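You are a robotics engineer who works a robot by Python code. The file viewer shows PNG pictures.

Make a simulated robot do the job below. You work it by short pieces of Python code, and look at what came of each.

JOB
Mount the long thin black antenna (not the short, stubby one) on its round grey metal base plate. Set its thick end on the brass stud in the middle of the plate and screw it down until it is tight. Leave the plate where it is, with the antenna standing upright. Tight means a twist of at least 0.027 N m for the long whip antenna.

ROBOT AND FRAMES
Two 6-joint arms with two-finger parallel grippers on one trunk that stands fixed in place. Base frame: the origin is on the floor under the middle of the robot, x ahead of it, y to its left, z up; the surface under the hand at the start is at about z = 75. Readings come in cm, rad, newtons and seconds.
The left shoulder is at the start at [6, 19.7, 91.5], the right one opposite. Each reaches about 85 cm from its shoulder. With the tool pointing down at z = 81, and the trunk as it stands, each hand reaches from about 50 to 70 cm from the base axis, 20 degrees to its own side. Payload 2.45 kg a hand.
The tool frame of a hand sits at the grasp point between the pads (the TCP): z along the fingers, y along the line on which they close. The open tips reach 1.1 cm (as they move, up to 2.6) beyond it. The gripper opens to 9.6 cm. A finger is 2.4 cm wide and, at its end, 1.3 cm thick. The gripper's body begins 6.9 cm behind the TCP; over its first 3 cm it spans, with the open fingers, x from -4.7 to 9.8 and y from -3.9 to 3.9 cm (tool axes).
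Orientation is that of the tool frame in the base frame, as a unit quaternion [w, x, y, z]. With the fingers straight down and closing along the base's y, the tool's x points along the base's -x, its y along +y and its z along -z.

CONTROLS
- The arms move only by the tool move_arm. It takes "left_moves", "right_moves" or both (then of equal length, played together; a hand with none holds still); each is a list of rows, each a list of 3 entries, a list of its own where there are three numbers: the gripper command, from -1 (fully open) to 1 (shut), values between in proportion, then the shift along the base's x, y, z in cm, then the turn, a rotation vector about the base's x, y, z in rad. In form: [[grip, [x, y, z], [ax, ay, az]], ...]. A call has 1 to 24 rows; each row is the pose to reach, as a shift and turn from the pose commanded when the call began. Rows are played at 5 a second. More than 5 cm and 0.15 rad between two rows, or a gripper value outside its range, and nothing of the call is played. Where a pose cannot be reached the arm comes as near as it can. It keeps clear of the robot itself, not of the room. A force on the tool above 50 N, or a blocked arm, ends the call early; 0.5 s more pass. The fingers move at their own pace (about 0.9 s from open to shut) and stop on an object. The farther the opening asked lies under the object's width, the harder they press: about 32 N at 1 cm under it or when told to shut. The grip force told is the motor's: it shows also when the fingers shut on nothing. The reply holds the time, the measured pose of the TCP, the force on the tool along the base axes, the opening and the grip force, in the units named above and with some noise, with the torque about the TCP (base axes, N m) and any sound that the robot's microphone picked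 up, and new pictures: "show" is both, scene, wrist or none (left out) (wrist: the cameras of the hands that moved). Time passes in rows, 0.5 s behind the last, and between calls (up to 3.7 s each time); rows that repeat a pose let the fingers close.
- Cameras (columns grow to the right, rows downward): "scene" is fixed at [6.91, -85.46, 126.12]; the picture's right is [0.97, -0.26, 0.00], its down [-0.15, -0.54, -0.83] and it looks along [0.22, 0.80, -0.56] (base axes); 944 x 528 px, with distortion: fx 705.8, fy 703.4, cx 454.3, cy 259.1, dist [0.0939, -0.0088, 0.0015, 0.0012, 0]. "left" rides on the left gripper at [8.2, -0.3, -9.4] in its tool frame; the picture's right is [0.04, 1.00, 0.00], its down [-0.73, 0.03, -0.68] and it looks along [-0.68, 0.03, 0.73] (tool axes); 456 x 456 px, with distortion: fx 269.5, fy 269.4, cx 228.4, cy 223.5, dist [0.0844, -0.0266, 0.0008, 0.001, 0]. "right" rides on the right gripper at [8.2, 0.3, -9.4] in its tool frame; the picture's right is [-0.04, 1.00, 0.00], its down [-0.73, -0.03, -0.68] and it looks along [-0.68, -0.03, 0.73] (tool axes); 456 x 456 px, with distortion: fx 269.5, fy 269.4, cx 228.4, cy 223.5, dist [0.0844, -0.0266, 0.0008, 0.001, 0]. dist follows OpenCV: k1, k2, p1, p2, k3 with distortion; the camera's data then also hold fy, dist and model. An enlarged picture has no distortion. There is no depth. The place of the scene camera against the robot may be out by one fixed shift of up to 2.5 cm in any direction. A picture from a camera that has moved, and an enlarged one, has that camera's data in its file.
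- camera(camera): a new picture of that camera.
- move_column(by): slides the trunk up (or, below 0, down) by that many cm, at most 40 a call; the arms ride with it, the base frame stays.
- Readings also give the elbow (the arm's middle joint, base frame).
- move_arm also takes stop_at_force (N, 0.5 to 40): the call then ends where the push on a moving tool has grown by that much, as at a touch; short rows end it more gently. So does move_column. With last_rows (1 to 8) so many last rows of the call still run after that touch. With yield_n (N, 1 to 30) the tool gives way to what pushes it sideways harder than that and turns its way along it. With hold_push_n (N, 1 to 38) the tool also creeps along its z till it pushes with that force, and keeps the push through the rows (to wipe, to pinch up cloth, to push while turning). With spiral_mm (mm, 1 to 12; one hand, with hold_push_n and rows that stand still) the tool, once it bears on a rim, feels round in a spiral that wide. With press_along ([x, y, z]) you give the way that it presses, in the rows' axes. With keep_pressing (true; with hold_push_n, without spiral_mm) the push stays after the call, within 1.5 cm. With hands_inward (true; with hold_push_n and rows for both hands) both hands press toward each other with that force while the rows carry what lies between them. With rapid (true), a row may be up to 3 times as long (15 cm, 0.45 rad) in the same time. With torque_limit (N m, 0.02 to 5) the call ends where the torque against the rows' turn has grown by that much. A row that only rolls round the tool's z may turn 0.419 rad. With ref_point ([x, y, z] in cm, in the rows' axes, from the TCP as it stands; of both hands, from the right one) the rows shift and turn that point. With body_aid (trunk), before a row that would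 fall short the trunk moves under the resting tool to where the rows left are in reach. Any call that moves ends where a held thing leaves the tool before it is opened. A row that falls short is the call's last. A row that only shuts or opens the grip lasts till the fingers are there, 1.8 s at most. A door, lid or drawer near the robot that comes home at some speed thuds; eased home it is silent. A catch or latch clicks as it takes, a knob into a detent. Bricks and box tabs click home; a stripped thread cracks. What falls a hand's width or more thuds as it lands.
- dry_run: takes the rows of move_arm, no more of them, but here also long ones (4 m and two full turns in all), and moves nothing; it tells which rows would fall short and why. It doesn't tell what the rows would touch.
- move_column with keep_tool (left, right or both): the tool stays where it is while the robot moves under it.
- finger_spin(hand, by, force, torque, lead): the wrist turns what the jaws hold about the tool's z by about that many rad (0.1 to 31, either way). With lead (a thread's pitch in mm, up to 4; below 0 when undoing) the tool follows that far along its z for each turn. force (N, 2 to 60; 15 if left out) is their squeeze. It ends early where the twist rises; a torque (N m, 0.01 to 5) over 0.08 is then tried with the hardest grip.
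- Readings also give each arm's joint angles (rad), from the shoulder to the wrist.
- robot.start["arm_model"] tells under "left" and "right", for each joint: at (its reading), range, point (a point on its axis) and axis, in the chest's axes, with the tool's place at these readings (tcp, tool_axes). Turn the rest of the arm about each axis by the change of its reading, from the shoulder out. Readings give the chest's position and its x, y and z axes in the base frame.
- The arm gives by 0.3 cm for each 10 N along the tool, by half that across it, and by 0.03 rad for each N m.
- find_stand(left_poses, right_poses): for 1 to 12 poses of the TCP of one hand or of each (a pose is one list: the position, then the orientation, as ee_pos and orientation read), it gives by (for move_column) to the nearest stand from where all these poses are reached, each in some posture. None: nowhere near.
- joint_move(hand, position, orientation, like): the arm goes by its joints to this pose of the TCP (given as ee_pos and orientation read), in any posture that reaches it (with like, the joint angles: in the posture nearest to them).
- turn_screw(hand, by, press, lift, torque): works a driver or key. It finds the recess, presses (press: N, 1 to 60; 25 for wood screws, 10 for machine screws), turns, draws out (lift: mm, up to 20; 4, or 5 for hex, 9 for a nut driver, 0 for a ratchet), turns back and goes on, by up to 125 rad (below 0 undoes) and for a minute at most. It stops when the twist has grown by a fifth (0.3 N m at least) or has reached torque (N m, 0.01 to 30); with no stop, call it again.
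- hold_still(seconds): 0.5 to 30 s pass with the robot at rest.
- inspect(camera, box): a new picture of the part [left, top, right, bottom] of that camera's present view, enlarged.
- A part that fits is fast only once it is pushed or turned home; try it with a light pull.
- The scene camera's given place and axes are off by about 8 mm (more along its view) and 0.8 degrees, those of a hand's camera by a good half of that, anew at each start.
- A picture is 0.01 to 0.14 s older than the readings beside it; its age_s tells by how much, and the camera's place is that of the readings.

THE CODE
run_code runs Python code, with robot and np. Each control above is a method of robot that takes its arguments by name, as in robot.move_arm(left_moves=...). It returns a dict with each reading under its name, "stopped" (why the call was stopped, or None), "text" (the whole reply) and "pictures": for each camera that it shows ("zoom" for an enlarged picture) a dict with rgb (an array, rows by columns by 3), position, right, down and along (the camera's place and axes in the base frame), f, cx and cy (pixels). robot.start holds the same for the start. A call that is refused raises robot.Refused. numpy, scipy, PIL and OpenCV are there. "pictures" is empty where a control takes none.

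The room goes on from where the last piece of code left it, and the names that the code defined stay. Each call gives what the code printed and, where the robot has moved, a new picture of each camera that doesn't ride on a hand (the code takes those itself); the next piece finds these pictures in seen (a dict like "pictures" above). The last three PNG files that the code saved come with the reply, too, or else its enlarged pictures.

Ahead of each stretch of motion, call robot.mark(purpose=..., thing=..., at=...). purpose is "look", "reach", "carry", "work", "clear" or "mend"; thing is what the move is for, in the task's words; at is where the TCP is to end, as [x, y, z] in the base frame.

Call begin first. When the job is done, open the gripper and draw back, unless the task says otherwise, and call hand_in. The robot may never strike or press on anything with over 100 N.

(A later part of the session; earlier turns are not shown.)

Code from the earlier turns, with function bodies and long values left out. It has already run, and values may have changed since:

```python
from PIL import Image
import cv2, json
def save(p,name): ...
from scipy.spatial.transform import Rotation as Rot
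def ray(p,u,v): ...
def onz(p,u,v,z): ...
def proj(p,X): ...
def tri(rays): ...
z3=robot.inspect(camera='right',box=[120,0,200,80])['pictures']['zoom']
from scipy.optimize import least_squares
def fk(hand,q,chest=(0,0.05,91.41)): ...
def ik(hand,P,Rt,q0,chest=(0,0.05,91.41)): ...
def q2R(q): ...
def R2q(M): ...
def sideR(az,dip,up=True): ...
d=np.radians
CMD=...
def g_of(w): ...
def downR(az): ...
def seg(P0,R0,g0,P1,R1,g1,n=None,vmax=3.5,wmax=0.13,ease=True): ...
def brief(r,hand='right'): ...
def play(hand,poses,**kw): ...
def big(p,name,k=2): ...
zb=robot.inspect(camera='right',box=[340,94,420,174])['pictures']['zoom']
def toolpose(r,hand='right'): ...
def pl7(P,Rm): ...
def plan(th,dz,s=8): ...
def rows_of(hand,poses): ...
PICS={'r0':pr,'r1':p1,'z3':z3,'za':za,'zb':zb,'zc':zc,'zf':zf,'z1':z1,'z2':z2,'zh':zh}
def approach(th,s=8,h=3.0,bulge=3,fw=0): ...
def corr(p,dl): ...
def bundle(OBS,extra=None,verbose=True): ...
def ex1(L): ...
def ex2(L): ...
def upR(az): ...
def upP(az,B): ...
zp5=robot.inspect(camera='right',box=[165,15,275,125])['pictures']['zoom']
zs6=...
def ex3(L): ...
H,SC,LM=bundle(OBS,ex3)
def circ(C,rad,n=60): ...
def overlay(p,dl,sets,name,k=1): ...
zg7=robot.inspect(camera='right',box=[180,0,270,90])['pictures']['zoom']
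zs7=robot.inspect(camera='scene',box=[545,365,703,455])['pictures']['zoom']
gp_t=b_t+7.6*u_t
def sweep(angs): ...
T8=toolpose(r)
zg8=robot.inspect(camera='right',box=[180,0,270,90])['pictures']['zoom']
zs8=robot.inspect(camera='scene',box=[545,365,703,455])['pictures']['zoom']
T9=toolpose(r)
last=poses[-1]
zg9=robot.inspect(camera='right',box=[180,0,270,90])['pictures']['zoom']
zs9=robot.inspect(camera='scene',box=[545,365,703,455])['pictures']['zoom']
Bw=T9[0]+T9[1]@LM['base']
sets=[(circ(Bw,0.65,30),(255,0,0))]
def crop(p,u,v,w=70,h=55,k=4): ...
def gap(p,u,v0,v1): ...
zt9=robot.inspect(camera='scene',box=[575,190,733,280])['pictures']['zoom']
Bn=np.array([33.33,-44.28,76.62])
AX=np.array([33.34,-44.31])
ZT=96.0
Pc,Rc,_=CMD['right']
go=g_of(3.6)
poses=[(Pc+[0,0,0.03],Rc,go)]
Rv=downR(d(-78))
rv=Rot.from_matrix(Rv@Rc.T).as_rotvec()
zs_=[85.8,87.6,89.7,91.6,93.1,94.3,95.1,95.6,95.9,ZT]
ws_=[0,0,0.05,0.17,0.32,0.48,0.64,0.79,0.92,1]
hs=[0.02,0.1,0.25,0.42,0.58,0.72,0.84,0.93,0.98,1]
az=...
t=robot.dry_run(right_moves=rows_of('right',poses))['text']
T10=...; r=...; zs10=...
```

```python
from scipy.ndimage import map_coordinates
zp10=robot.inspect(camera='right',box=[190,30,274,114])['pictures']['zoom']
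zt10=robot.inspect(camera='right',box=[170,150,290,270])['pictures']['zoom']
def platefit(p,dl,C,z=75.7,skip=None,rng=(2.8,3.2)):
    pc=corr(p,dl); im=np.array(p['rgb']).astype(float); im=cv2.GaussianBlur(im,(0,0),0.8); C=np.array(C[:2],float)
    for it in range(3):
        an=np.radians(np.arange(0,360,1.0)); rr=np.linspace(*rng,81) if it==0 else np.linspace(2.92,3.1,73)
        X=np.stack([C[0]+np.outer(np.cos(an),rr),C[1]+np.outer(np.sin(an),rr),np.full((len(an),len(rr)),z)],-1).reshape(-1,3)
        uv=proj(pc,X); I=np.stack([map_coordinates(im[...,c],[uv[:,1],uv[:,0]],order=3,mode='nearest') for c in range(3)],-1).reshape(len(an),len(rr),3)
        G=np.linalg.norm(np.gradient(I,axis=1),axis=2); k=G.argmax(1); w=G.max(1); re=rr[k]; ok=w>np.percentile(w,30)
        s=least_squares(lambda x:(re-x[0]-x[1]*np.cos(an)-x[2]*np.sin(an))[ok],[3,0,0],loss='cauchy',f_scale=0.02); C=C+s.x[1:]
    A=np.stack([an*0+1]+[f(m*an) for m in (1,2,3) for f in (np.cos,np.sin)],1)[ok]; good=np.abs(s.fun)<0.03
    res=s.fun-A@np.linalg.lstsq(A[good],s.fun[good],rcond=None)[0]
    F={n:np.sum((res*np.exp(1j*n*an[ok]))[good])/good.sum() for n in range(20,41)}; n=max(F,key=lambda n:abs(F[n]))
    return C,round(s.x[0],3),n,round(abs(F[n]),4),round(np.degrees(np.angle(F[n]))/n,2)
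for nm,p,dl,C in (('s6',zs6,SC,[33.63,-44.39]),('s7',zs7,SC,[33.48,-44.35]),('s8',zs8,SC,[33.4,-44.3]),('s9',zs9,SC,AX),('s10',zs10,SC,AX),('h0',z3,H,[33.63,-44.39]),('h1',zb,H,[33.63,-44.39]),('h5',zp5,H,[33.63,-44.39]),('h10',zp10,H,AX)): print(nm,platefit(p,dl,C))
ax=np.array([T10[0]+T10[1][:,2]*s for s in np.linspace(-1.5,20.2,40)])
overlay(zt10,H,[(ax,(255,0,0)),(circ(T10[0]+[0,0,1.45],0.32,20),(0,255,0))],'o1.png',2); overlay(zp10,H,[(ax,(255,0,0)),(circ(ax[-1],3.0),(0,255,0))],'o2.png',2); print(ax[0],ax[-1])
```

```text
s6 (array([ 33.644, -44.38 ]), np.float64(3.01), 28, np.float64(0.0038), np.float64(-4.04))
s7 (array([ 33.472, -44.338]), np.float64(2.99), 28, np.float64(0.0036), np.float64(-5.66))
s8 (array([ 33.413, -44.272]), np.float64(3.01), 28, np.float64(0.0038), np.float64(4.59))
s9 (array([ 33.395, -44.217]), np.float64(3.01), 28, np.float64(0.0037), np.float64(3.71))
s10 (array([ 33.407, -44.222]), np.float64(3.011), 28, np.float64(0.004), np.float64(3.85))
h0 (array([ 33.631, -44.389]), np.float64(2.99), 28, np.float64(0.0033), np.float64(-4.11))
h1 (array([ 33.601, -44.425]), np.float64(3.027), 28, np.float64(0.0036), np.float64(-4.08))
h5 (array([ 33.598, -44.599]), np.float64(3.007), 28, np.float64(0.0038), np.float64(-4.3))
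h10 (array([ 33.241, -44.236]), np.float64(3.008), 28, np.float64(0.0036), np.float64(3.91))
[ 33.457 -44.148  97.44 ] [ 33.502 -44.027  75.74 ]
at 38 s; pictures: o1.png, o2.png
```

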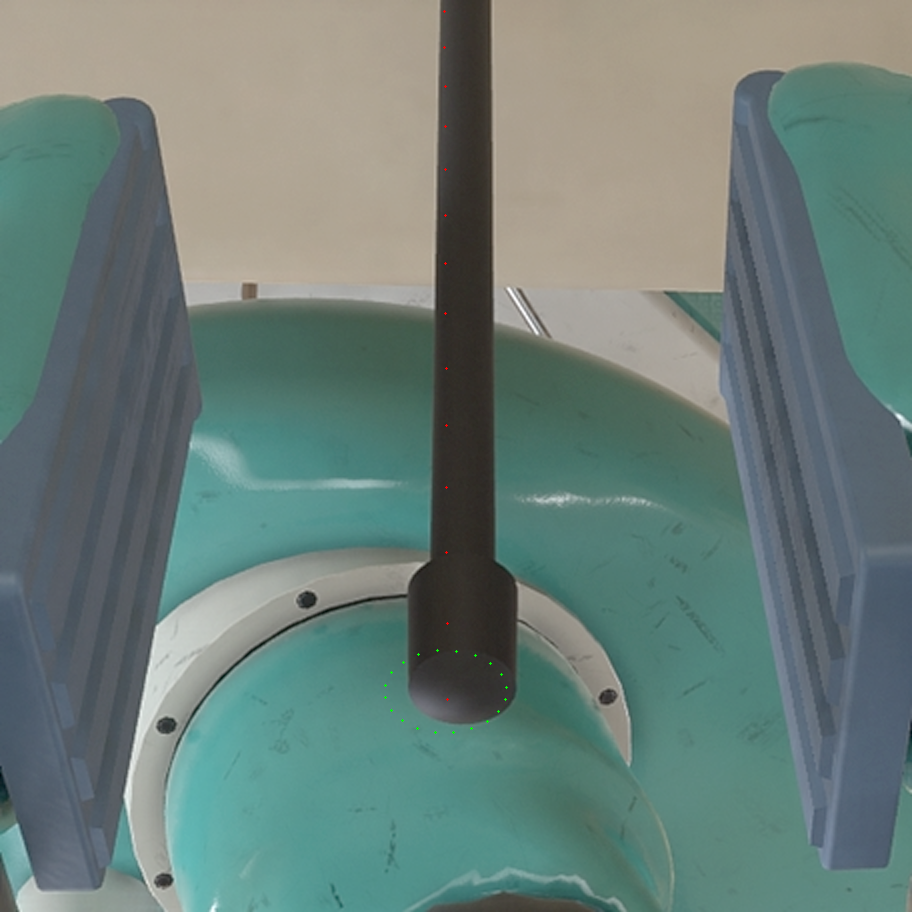

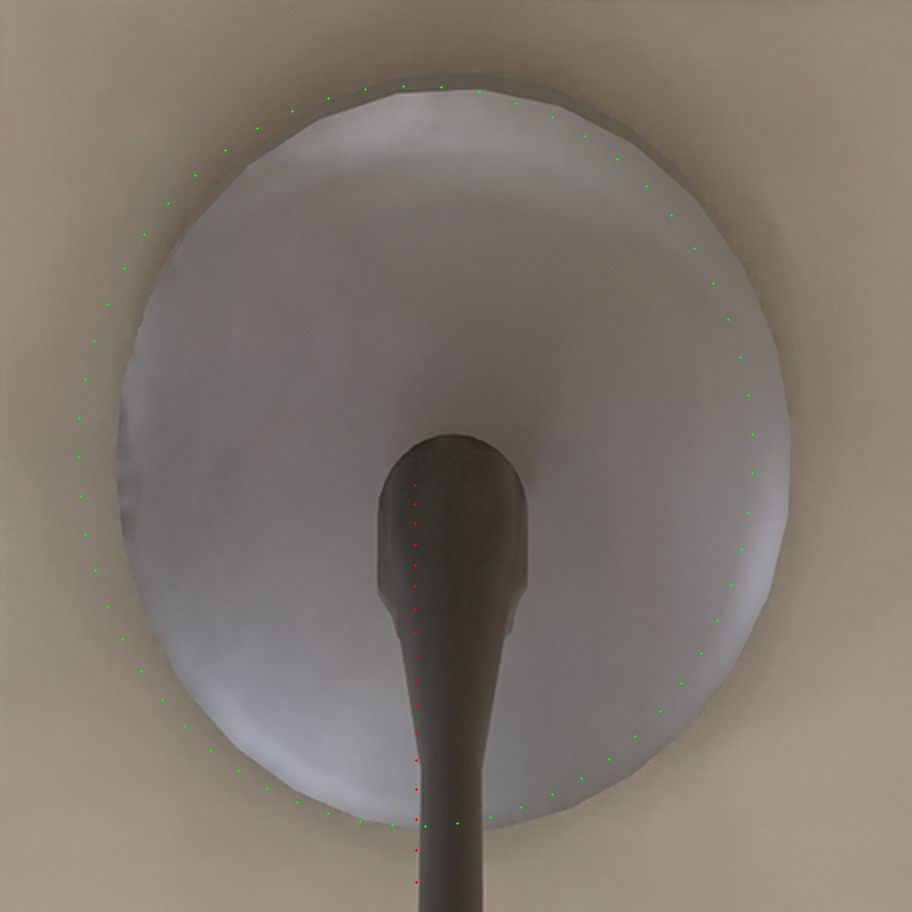

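```python
gc=g_of(0.7)
def roll_rows(steps,g): return [[g,[0,0,0],[0,0,float(-x)]] for x in np.cumsum(steps)]
def look(tag):
    s=robot.inspect(camera='scene',box=[545,365,703,455])['pictures']['zoom']; h=robot.inspect(camera='right',box=[190,30,274,114])['pictures']['zoom']
    print(tag,platefit(s,SC,AX),platefit(h,H,AX)); PICS['s'+tag]=s; PICS['h'+tag]=h; save(s,'zs.png'); return s,h
robot.mark(purpose='work',thing='long thin black antenna',at=[float(x) for x in T10[0]])
rows=[[gc,[0,0,0],[0,0,0]]]+roll_rows([0.08,0.18]+[0.31]*17+[0.12],gc); print(rows[-1])
r=robot.move_arm(right_moves=rows,hold_push_n=3,torque_limit=0.06); brief(r); r11=r; print(r['text'])
look('11');
```

```text
[0.8541666666666666, [0, 0, 0], [0, 0, -5.649999999999999]]
stopped: None t 43.5
  ee_pos [33.34, -44.21, 95.88]
  orientation [0.0, 0.999, -0.041, 0.002]
  wrist_force [-0.1, 0.2, 3.4]
  ft_torque [0.0, 0.0, 0.04]
  grip_width 1.27
  grip_force 15.4
  joint angles [0.323, -0.01, 0.0, 1.232, -0.339, 1.789, 2.805]
  elbow [9.13, -32.15, 108.67]
  chest [0.08, -0.02, 77.41]
  right joints allow a turn about the tool's z of [0.175, -5.76]
time_s: 43.5
left_ee_pos: [43.0, -8.12, 85.44]
left_orientation: [-0.001, 0.0, 1.0, -0.001]
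left_wrist_force: [-0.1, -0.2, 0.2]
left_ft_torque: [-0.03, 0.04, -0.02]
left_grip_width: 9.59
left_grip_force: 0.0
left_joint angles: [-0.778, 0.677, 0.0, 1.192, -0.246, 1.524, 0.82]
left_elbow: [23.02, 12.2, 105.61]
right_ee_pos: [33.34, -44.21, 95.88]
right_orientation: [0.0, 0.999, -0.041, 0.002]
right_wrist_force: [-0.1, 0.2, 3.4]
right_ft_torque: [0.0, 0.0, 0.04]
right_grip_width: 1.27
right_grip_force: 15.4
right_joint angles: [0.323, -0.01, 0.0, 1.232, -0.339, 1.789, 2.805]
right_elbow: [9.13, -32.15, 108.67]
right joints allow a turn about the tool's z of: [0.175, -5.76]
trunk travel left (down, up): [-25.1, 33.9]
chest position: [0.08, -0.02, 77.41]
chest axes: [[1.0, 0.0, -0.0003], [0.0, 1.0, -0.0001], [0.0003, 0.0001, 1.0]]
11 (array([ 33.421, -44.209]), np.float64(3.01), 28, np.float64(0.0038), np.float64(3.7)) (array([ 33.156, -44.287]), np.float64(2.996), 28, np.float64(0.0037), np.float64(3.69))
at 44 s; pictures: scene, zs.png
```

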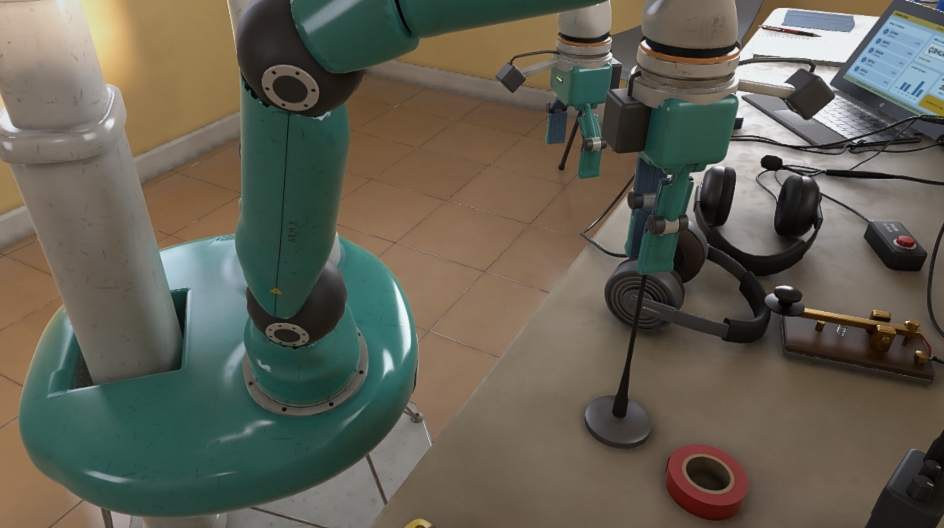

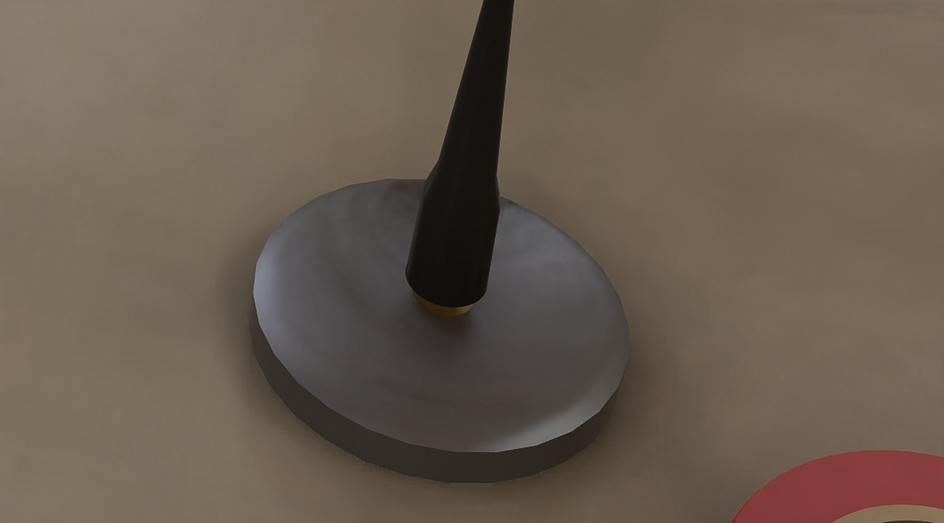

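```python
go=g_of(2.3)
robot.mark(purpose='work',thing='long thin black antenna',at=[33.35,-44.22,95.88])
rows=[[go,[0,0,0],[0,0,0]]]+roll_rows([-0.2]+[-0.41]*12+[-0.3,-0.13],go)
r=robot.move_arm(right_moves=rows); brief(r); r12=r
rows=[[gc,[0,0,0],[0,0,0]]]+roll_rows([0.08,0.18]+[0.28]*6+[0.2,0.15]+[0.12]*13,gc); print(len(rows),rows[-1])
r=robot.move_arm(right_moves=rows,hold_push_n=4,torque_limit=0.05); brief(r); r13=r
look('13');
```

```text
stopped: None t 47.8
  ee_pos [33.35, -44.28, 95.83]
  orientation [-0.003, 0.918, -0.397, 0.0]
  wrist_force [0.6, -0.3, 0.0]
  ft_torque [0.03, -0.02, 0.0]
  grip_width 2.26
  grip_force 0.2
  joint angles [0.328, -0.01, 0.0, 1.234, -0.333, 1.787, -2.747]
  elbow [9.17, -32.16, 108.94]
  chest [0.09, -0.03, 77.41]
  right joints allow a turn about the tool's z of [5.76, -0.175]
24 [0.8541666666666666, [0, 0, 0], [0, 0, -3.8500000000000014]]
stopped: stopped in row 8 (right hand): the torque grew by the amount asked; the commanded pose is now the measured one t 50.6
  ee_pos [33.34, -44.23, 95.64]
  orientation [0.001, -0.528, 0.849, -0.003]
  wrist_force [0.8, 0.1, 0.7]
  ft_torque [-0.01, -0.03, 0.0]
  grip_width 1.32
  grip_force 15.9
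  joint angles [0.325, -0.017, 0.0, 1.248, -0.34, 1.775, -1.531]
  elbow [8.65, -31.93, 108.79]
  chest [0.09, -0.02, 77.41]
  right joints allow a turn about the tool's z of [4.538, -1.396]
  stopped in row 8 (right hand) the torque grew by the amount asked; the commanded pose is now the measured one
13 (array([ 33.405, -44.214]), np.float64(3.011), 28, np.float64(0.0037), np.float64(2.51)) (array([ 33.326, -44.197]), np.float64(3.01), 28, np.float64(0.0038), np.float64(2.66))
at 51 s; pictures: scene, zs.png
```

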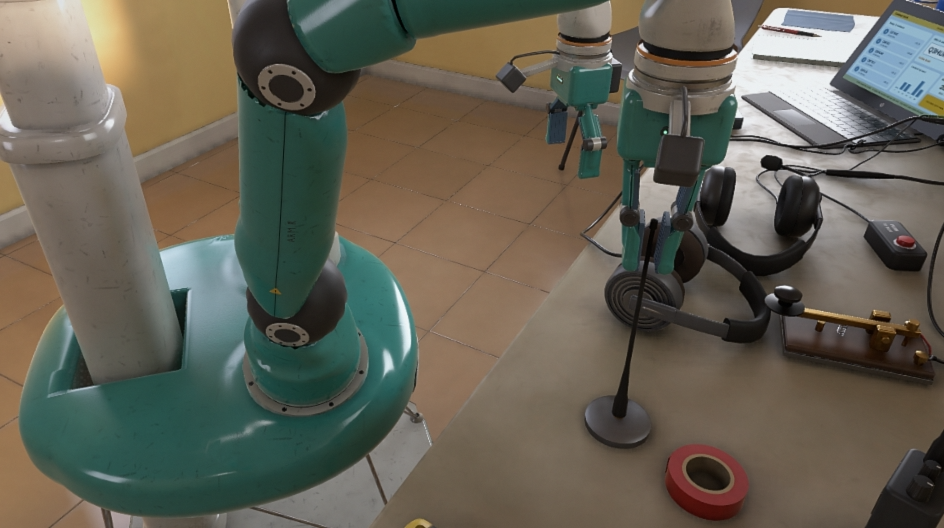

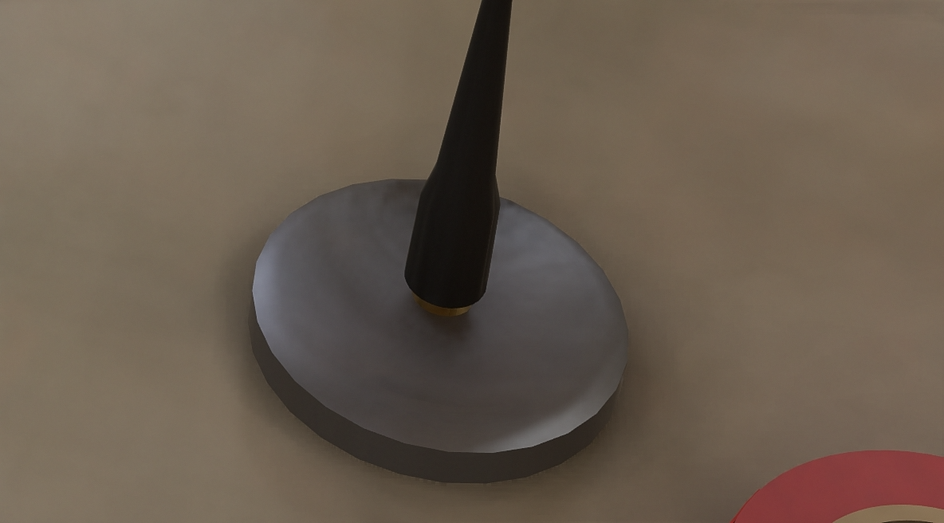

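```python
print(robot.camera(camera='right').keys())
robot.mark(purpose='work',thing='long thin black antenna',at=[33.34,-44.23,95.6])
rows=[[gc,[0,0,0],[0,0,0]]]*2+roll_rows([0.02]*12,gc)
r=robot.move_arm(right_moves=rows,hold_push_n=5,torque_limit=0.05); brief(r); r14=r; print([l for l in r['text'].split('\n') if not l.startswith(('left','right','chest'))])
look('14');
```

```text
dict_keys(['stopped', 'text', 'taken', 'pictures'])
stopped: stopped in row 5 (right hand): the torque grew by the amount asked; the commanded pose is now the measured one t 52.1
  ee_pos [33.36, -44.21, 95.64]
  orientation [0.002, -0.512, 0.859, -0.004]
  wrist_force [0.5, -0.3, 0.8]
  ft_torque [0.05, 0.06, 0.02]
  grip_width 1.32
  grip_force 15.7
  joint angles [0.323, -0.017, 0.0, 1.25, -0.342, 1.773, -1.494]
  elbow [8.65, -31.93, 108.79]
  chest [0.09, -0.02, 77.4]
  right joints allow a turn about the tool's z of [4.363, -1.396]
  stopped in row 5 (right hand) the torque grew by the amount asked; the commanded pose is now the measured one
['time_s: 52.1', 'trunk travel left (down, up): [-25.1, 33.9]', 'stopped in row 5 (right hand): the torque grew by the amount asked; the commanded pose is now the measured one']
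14 (array([ 33.416, -44.212]), np.float64(3.01), 28, np.float64(0.0039), np.float64(2.83)) (array([ 33.381, -44.322]), np.float64(3.008), 28, np.float64(0.0038), np.float64(2.86))
at 52 s; pictures: scene, zs.png
```

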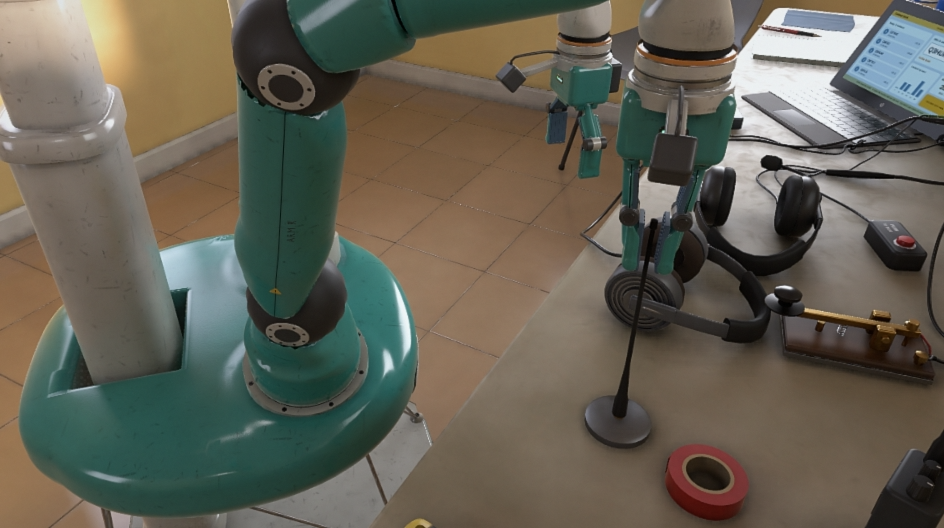

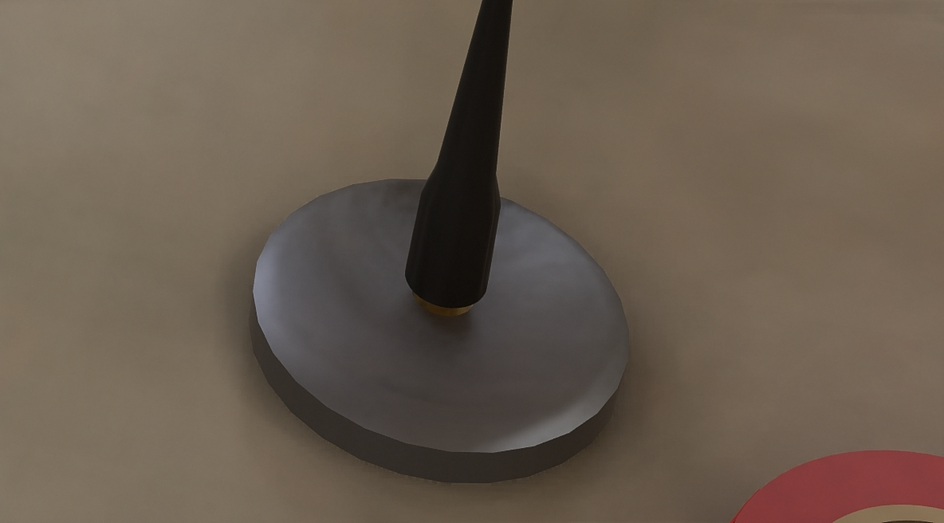

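```python
def prof(p,C,rad,zs):
    pc=corr(p,SC); im=np.array(p['rgb']).astype(float); a0=np.arctan2(*(pc['position'][:2]-C)[::-1]); an=a0+np.radians(np.linspace(-25,25,21))
    X=np.array([[C[0]+rad*np.cos(t),C[1]+rad*np.sin(t),z] for z in zs for t in an]); uv=proj(pc,X)
    return np.stack([map_coordinates(im[...,c],[uv[:,1],uv[:,0]],order=3) for c in range(3)],-1).reshape(len(zs),len(an),3).mean(1)
def edge(y,zs,sgn):
    g=sgn*np.gradient(y); k=g.argmax(); m=(g>0.4*g[k])&(np.abs(zs-zs[k])<0.06); return (g[m]*zs[m]).sum()/g[m].sum()
for nm,p,turn in (('7',zs7,0),('8',zs8,1.36),('9',zs9,2.72),('10',zs10,2.72),('11',PICS['s11'],8.37),('13',PICS['s13'],9.59),('14',PICS['s14'],9.63)):
    C=platefit(p,SC,AX)[0]; zz=np.linspace(76.3,76.8,101); I=prof(p,C,0.65,zz); e1=edge(I[:,0],zz,-1)
    zz2=np.linspace(75.85,76.2,71); I=prof(p,C,0.5,zz2); e2=edge(I[:,2],zz2,-1)
    print(nm,turn,'whip end z',round(e1,3),'stud foot z',round(e2,3),'diff',round(e1-e2,3))
C=platefit(zs6,SC,[33.63,-44.39])[0]; zz=np.linspace(75.85,76.6,31); print(np.c_[zz,prof(zs6,C,0.5,zz),prof(zs6,C,-0.45,zz)].round(2))
Image.fromarray(np.vstack([np.hstack([crop(zs6,462,290,60,45,4),crop(zs7,453,290,60,45,4)]),np.hstack([crop(PICS['s11'],446,286,60,45,4),crop(PICS['s14'],446,286,60,45,4)])])).save('c.png')
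```

```text
7 0 whip end z 76.575 stud foot z 76.119 diff 0.455
8 1.36 whip end z 76.535 stud foot z 76.098 diff 0.437
9 2.72 whip end z 76.516 stud foot z 76.092 diff 0.424
10 2.72 whip end z 76.515 stud foot z 76.093 diff 0.422
11 8.37 whip end z 76.454 stud foot z 76.106 diff 0.348
13 9.59 whip end z 76.439 stud foot z 76.086 diff 0.354
14 9.63 whip end z 76.44 stud foot z 76.085 diff 0.354
[[ 75.85  55.04  47.96  43.8   99.04  72.9   39.8 ]
 [ 75.88  54.35  47.02  42.25  99.67  73.18  40.01]
 [ 75.9   53.84  46.36  41.35  99.77  73.26  39.93]
 [ 75.92  53.6   46.13  40.66 100.42  73.48  40.05]
 [ 75.95  53.04  45.17  39.79 100.98  73.8   40.25]
 [ 75.97  52.64  44.67  39.05 102.11  74.93  41.09]
 [ 76.    52.23  43.93  38.1  102.83  75.17  41.23]
 [ 76.02  51.53  43.14  36.92 103.51  75.24  41.13]
 [ 76.05  51.04  42.49  35.76 104.04  75.84  41.56]
 [ 76.07  52.84  43.22  34.97 104.07  75.89  41.4 ]
 [ 76.1   50.88  38.96  26.75 104.52  76.05  41.11]
 [ 76.12  46.25  32.19  14.47 105.3   76.4   41.25]
 [ 76.15  47.6   32.8   12.23 106.23  77.03  41.9 ]
 [ 76.18  47.87  32.78  11.88 107.09  77.66  42.21]
 [ 76.2   48.12  32.9   11.72 107.36  77.97  42.03]
 [ 76.22  48.1   32.58  11.29 107.34  77.57  41.86]
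 [ 76.25  48.07  32.73  11.05 106.95  77.14  41.49]
 [ 76.27  48.28  33.07  11.47 107.37  77.53  41.42]
 [ 76.3   48.86  33.84  12.1  108.07  78.    41.4 ]
 [ 76.32  46.98  30.4    7.19 109.39  78.41  41.78]
 [ 76.35  55.83  33.7    4.89 110.1   78.98  42.4 ]
 [ 76.38 117.36  86.8   47.53 109.99  79.17  43.67]
 [ 76.4  126.63  90.82  45.3  108.73  82.18  53.39]
 [ 76.42 126.28  90.76  45.68  92.23  75.61  60.61]
 [ 76.45 111.96  80.73  40.95  79.12  71.89  68.53]
 [ 76.47  91.65  65.36  31.67  77.96  74.13  75.27]
 [ 76.5   94.31  70.26  38.63  77.47  74.51  75.89]
 [ 76.52  93.88  70.05  38.56  77.74  74.79  76.11]
 [ 76.55  94.77  70.23  38.82  78.12  74.96  76.4 ]
 [ 76.57  95.46  70.64  38.99  78.37  75.12  76.7 ]
 [ 76.6   96.63  71.49  39.59  78.48  75.4   77.08]]
at 52 s; pictures: c.png
```

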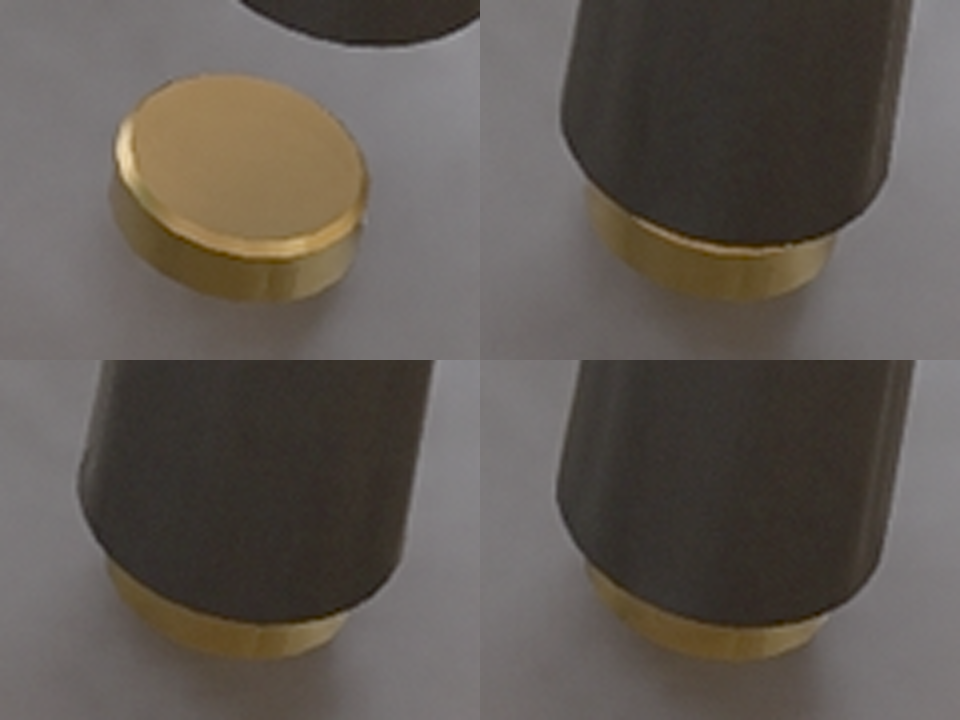

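```python
robot.mark(purpose='work',thing='long thin black antenna',at=[33.34,-44.23,95.6])
rows=[[gc,[0,0,0],[0,0,0]]]*2+roll_rows([0.02]*7+[0]*4,gc)
r=robot.move_arm(right_moves=rows,hold_push_n=4,torque_limit=0.09,keep_pressing=True); brief(r); r15=r; print([l for l in r['text'].split('\n') if not l.startswith(('left','chest'))])
look('15');
```

```text
stopped: None t 56.4
  ee_pos [33.35, -44.22, 95.63]
  orientation [0.0, -0.454, 0.891, -0.005]
  wrist_force [-0.7, 0.1, 5.1]
  ft_torque [-0.02, 0.05, 0.02]
  grip_width 1.32
  grip_force 16.3
  joint angles [0.323, -0.017, 0.0, 1.25, -0.344, 1.775, -1.36]
  elbow [8.65, -31.93, 108.79]
  chest [0.08, -0.01, 77.42]
  right joints allow a turn about the tool's z of [4.363, -1.571]
['time_s: 56.4', 'right_ee_pos: [33.35, -44.22, 95.63]', 'right_orientation: [0.0, -0.454, 0.891, -0.005]', 'right_wrist_force: [-0.7, 0.1, 5.1]', 'right_mean force: [0.17, -0.81, 3.81]', 'right_still pressing with: 4', 'right_ft_torque: [-0.02, 0.05, 0.02]', 'right_grip_width: 1.32', 'right_grip_force: 16.3', 'right_joint angles: [0.323, -0.017, 0.0, 1.25, -0.344, 1.775, -1.36]', 'right_elbow: [8.65, -31.93, 108.79]', "right joints allow a turn about the tool's z of: [4.363, -1.571]", 'trunk travel left (down, up): [-25.1, 33.9]']
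15 (array([ 33.415, -44.233]), np.float64(3.01), 28, np.float64(0.0037), np.float64(-3.72)) (array([ 33.381, -44.154]), np.float64(3.006), 28, np.float64(0.0037), np.float64(-3.74))
at 56 s; pictures: scene, zs.png
```

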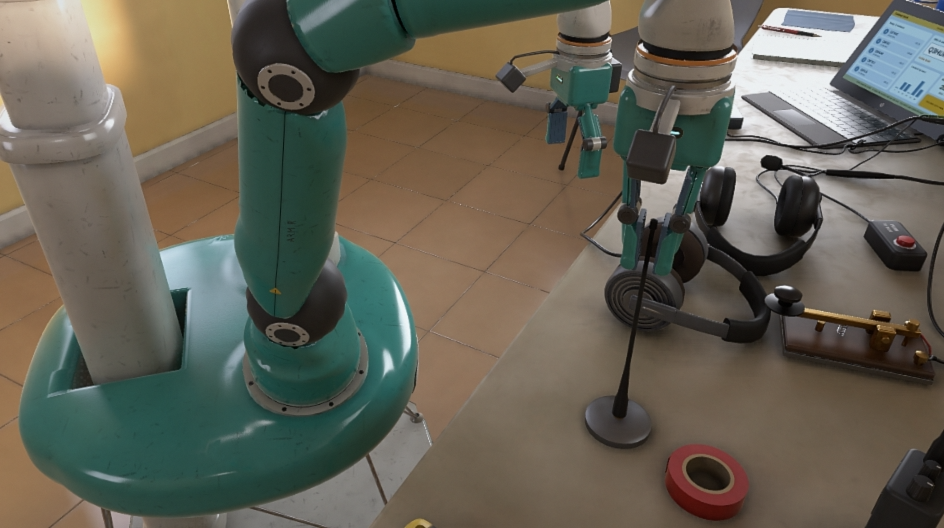

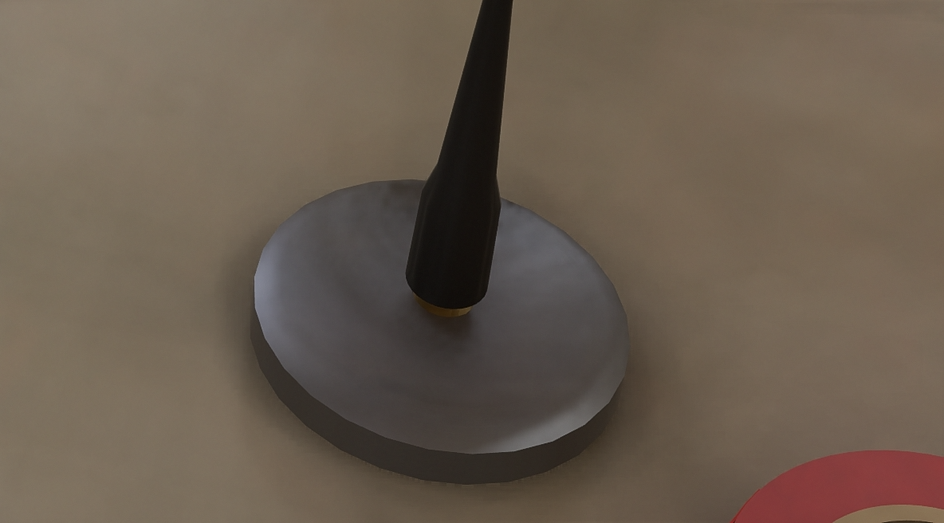

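```python
Pc,Rc=toolpose(r15); CMD['right']=[Pc,Rc,gc]
poses=[(Pc,Rc,g_of(4.5))]+[(Pc+np.array(v),Rc,g) for v,g in (([0,0,1.2],-0.4),([0,0,3.2],-0.8),([-0.4,0.3,5.4],-1),([-1.8,1.3,7.2],-1),([-4,3,8.4],-1),([-6.5,5,9.1],-1),([-8.3,6.4,9.4],-1),([-9,7,9.5],-1))]
t=robot.dry_run(right_moves=rows_of('right',poses))['text']; print(t)
if t.startswith('every'):
    robot.mark(purpose='clear',thing='long thin black antenna',at=[float(x) for x in poses[-1][0]])
    r=play('right',poses,show='wrist'); brief(r); big(r['pictures']['right'],'r16.png')
    s=robot.inspect(camera='scene',box=[545,365,703,455])['pictures']['zoom']; save(s,'zs.png'); pf=platefit(s,SC,AX); print(pf)
    zz=np.linspace(76.3,76.8,101); print('whip end z',edge(prof(s,pf[0],0.65,zz)[:,0],zz,-1))
    w=robot.inspect(camera='scene',box=[420,200,860,460])['pictures']['zoom']
    overlay(w,SC,[(np.array([[*pf[0],z] for z in np.linspace(76.5,97.3,25)]),(255,0,0))],'o2.png')
```

```text
right hand would fall short: row 5, 6, 7, 8, 9 (row 5: joint 5 at its end (1 is at the shoulder); short by 1.4 cm and 0.0 rad; the last pose is in reach with the trunk moved by 5.0 cm; with body_aid the robot looks for a place from which the rows are in reach)
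at 56 s; pictures: scene
```

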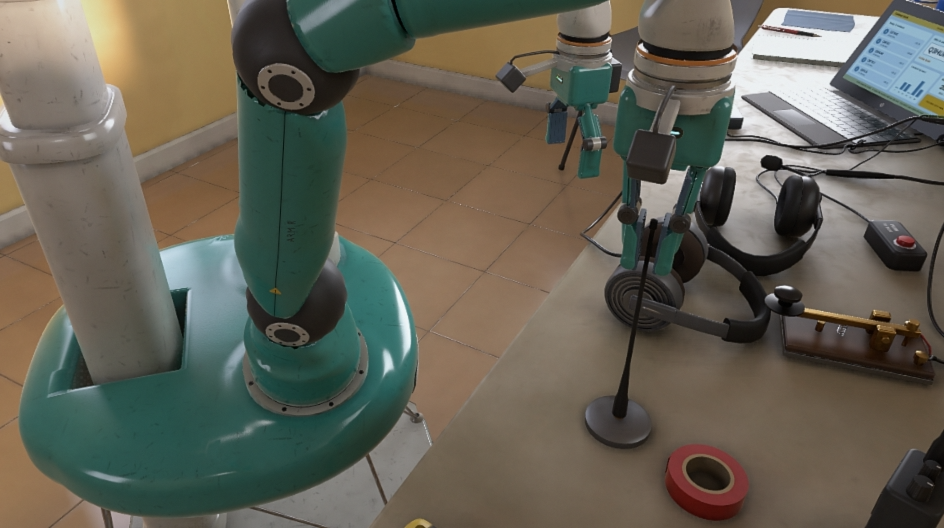

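```python
robot.mark(purpose='clear',thing='long thin black antenna',at=[float(Pc[0]),float(Pc[1]),float(Pc[2]+17)])
r=play('right',[(Pc,Rc,g_of(5)),(Pc+[0,0,0.8],Rc,-0.5),(Pc+[0,0,2.0],Rc,-0.9),(Pc+[0,0,3.0],Rc,-1.0)]); brief(r)
if r['stopped'] is None and r['right_grip_width']>5:
    r=robot.move_column(by=14); brief(r)
    big(robot.camera(camera='right')['pictures']['right'],'r16.png')
    s=robot.inspect(camera='scene',box=[545,365,703,455])['pictures']['zoom']; save(s,'zs.png'); pf=platefit(s,SC,AX); print(pf)
    zz=np.linspace(76.3,76.8,101); print('whip end z',edge(prof(s,pf[0],0.65,zz)[:,0],zz,-1))
    w=robot.inspect(camera='scene',box=[420,200,860,460])['pictures']['zoom']
    overlay(w,SC,[(np.array([[*pf[0],z] for z in np.linspace(76.5,97.3,25)]),(255,0,0))],'o2.png')
```

```text
stopped: None t 58.3
  ee_pos [33.47, -44.15, 98.47]
  orientation [0.0, -0.454, 0.891, -0.005]
  wrist_force [0.3, -0.3, 0.0]
  ft_torque [0.0, 0.0, 0.0]
  grip_width 9.61
  grip_force 0.0
  joint angles [0.284, 0.019, 0.0, 1.103, -0.36, 1.89, -1.363]
  elbow [10.11, -32.4, 108.62]
  chest [0.1, -0.02, 77.41]
  right joints allow a turn about the tool's z of [4.363, -1.571]
stopped: None t 60.5
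  ee_pos [33.32, -44.2, 112.58]
  orientation [0.0, -0.454, 0.891, -0.005]
  wrist_force [-0.3, 0.7, -0.2]
  ft_torque [0.0, 0.0, 0.0]
  grip_width 9.61
  grip_force 0.0
  joint angles [0.288, 0.017, 0.0, 1.107, -0.36, 1.887, -1.365]
  elbow [9.82, -32.19, 122.51]
  chest [-0.03, -0.05, 91.36]
(array([ 33.416, -44.233]), np.float64(3.01), 28, np.float64(0.0038), np.float64(-3.65))
whip end z 76.43952960347735
at 61 s; pictures: scene, r16.png, zs.png, o2.png
```

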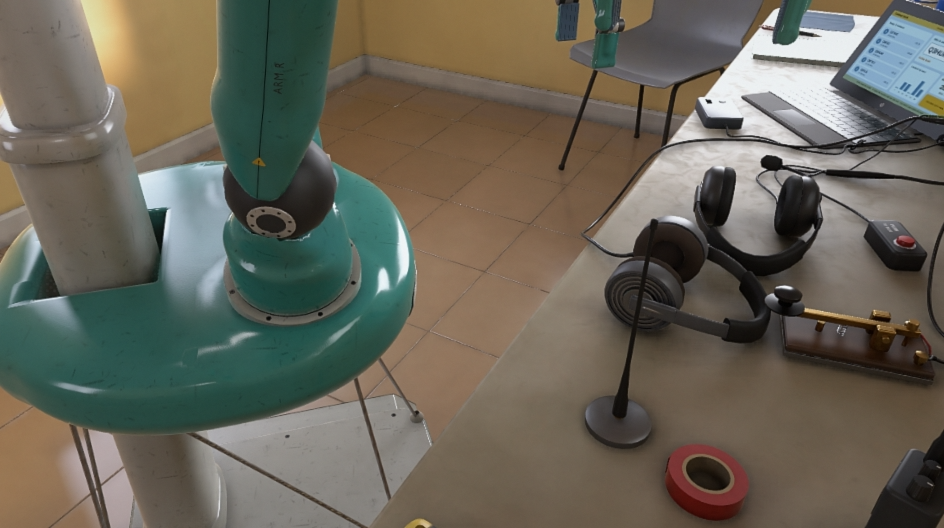

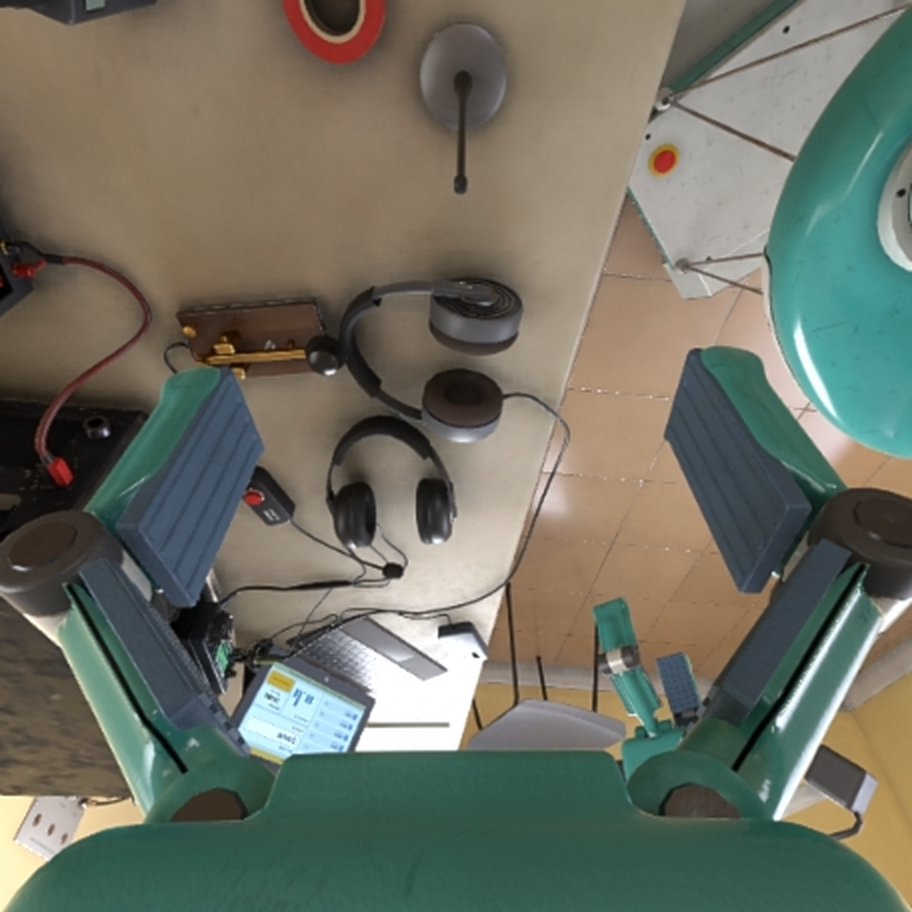

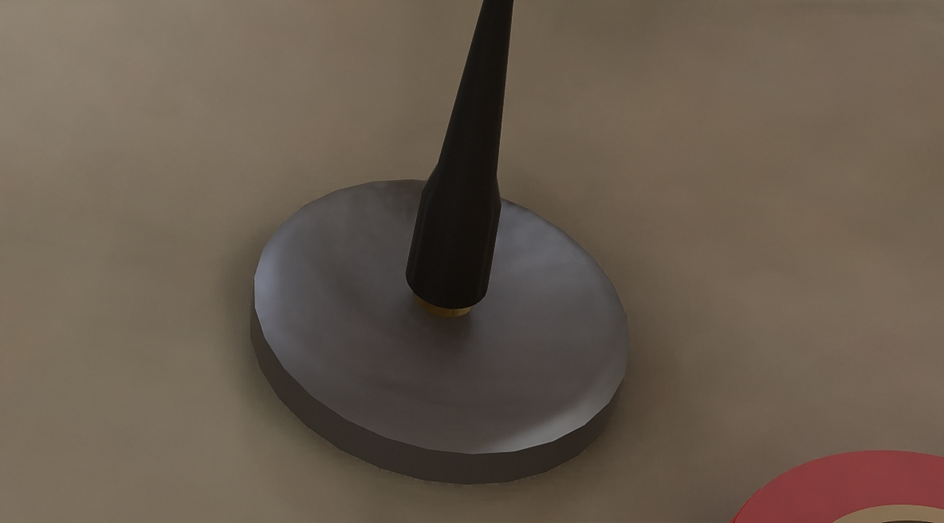

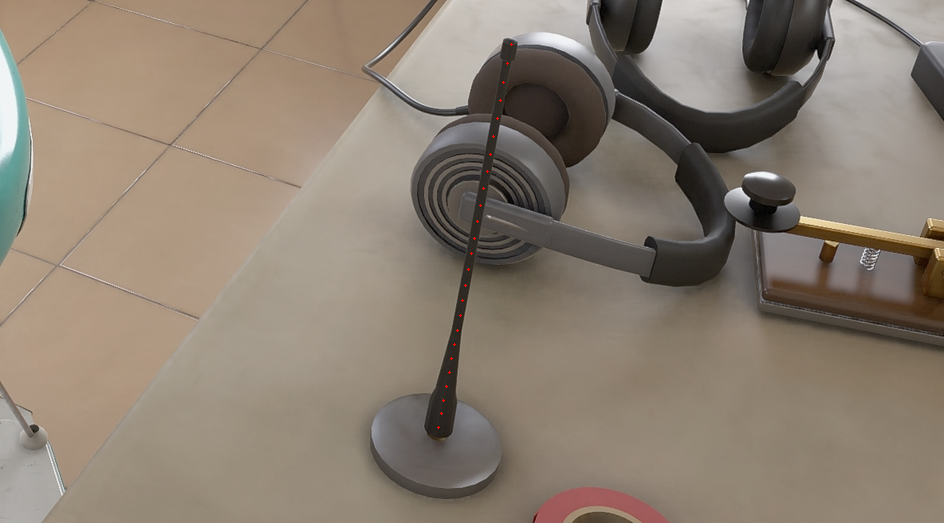

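Request:
hand_in()

```text
Handed in.
```

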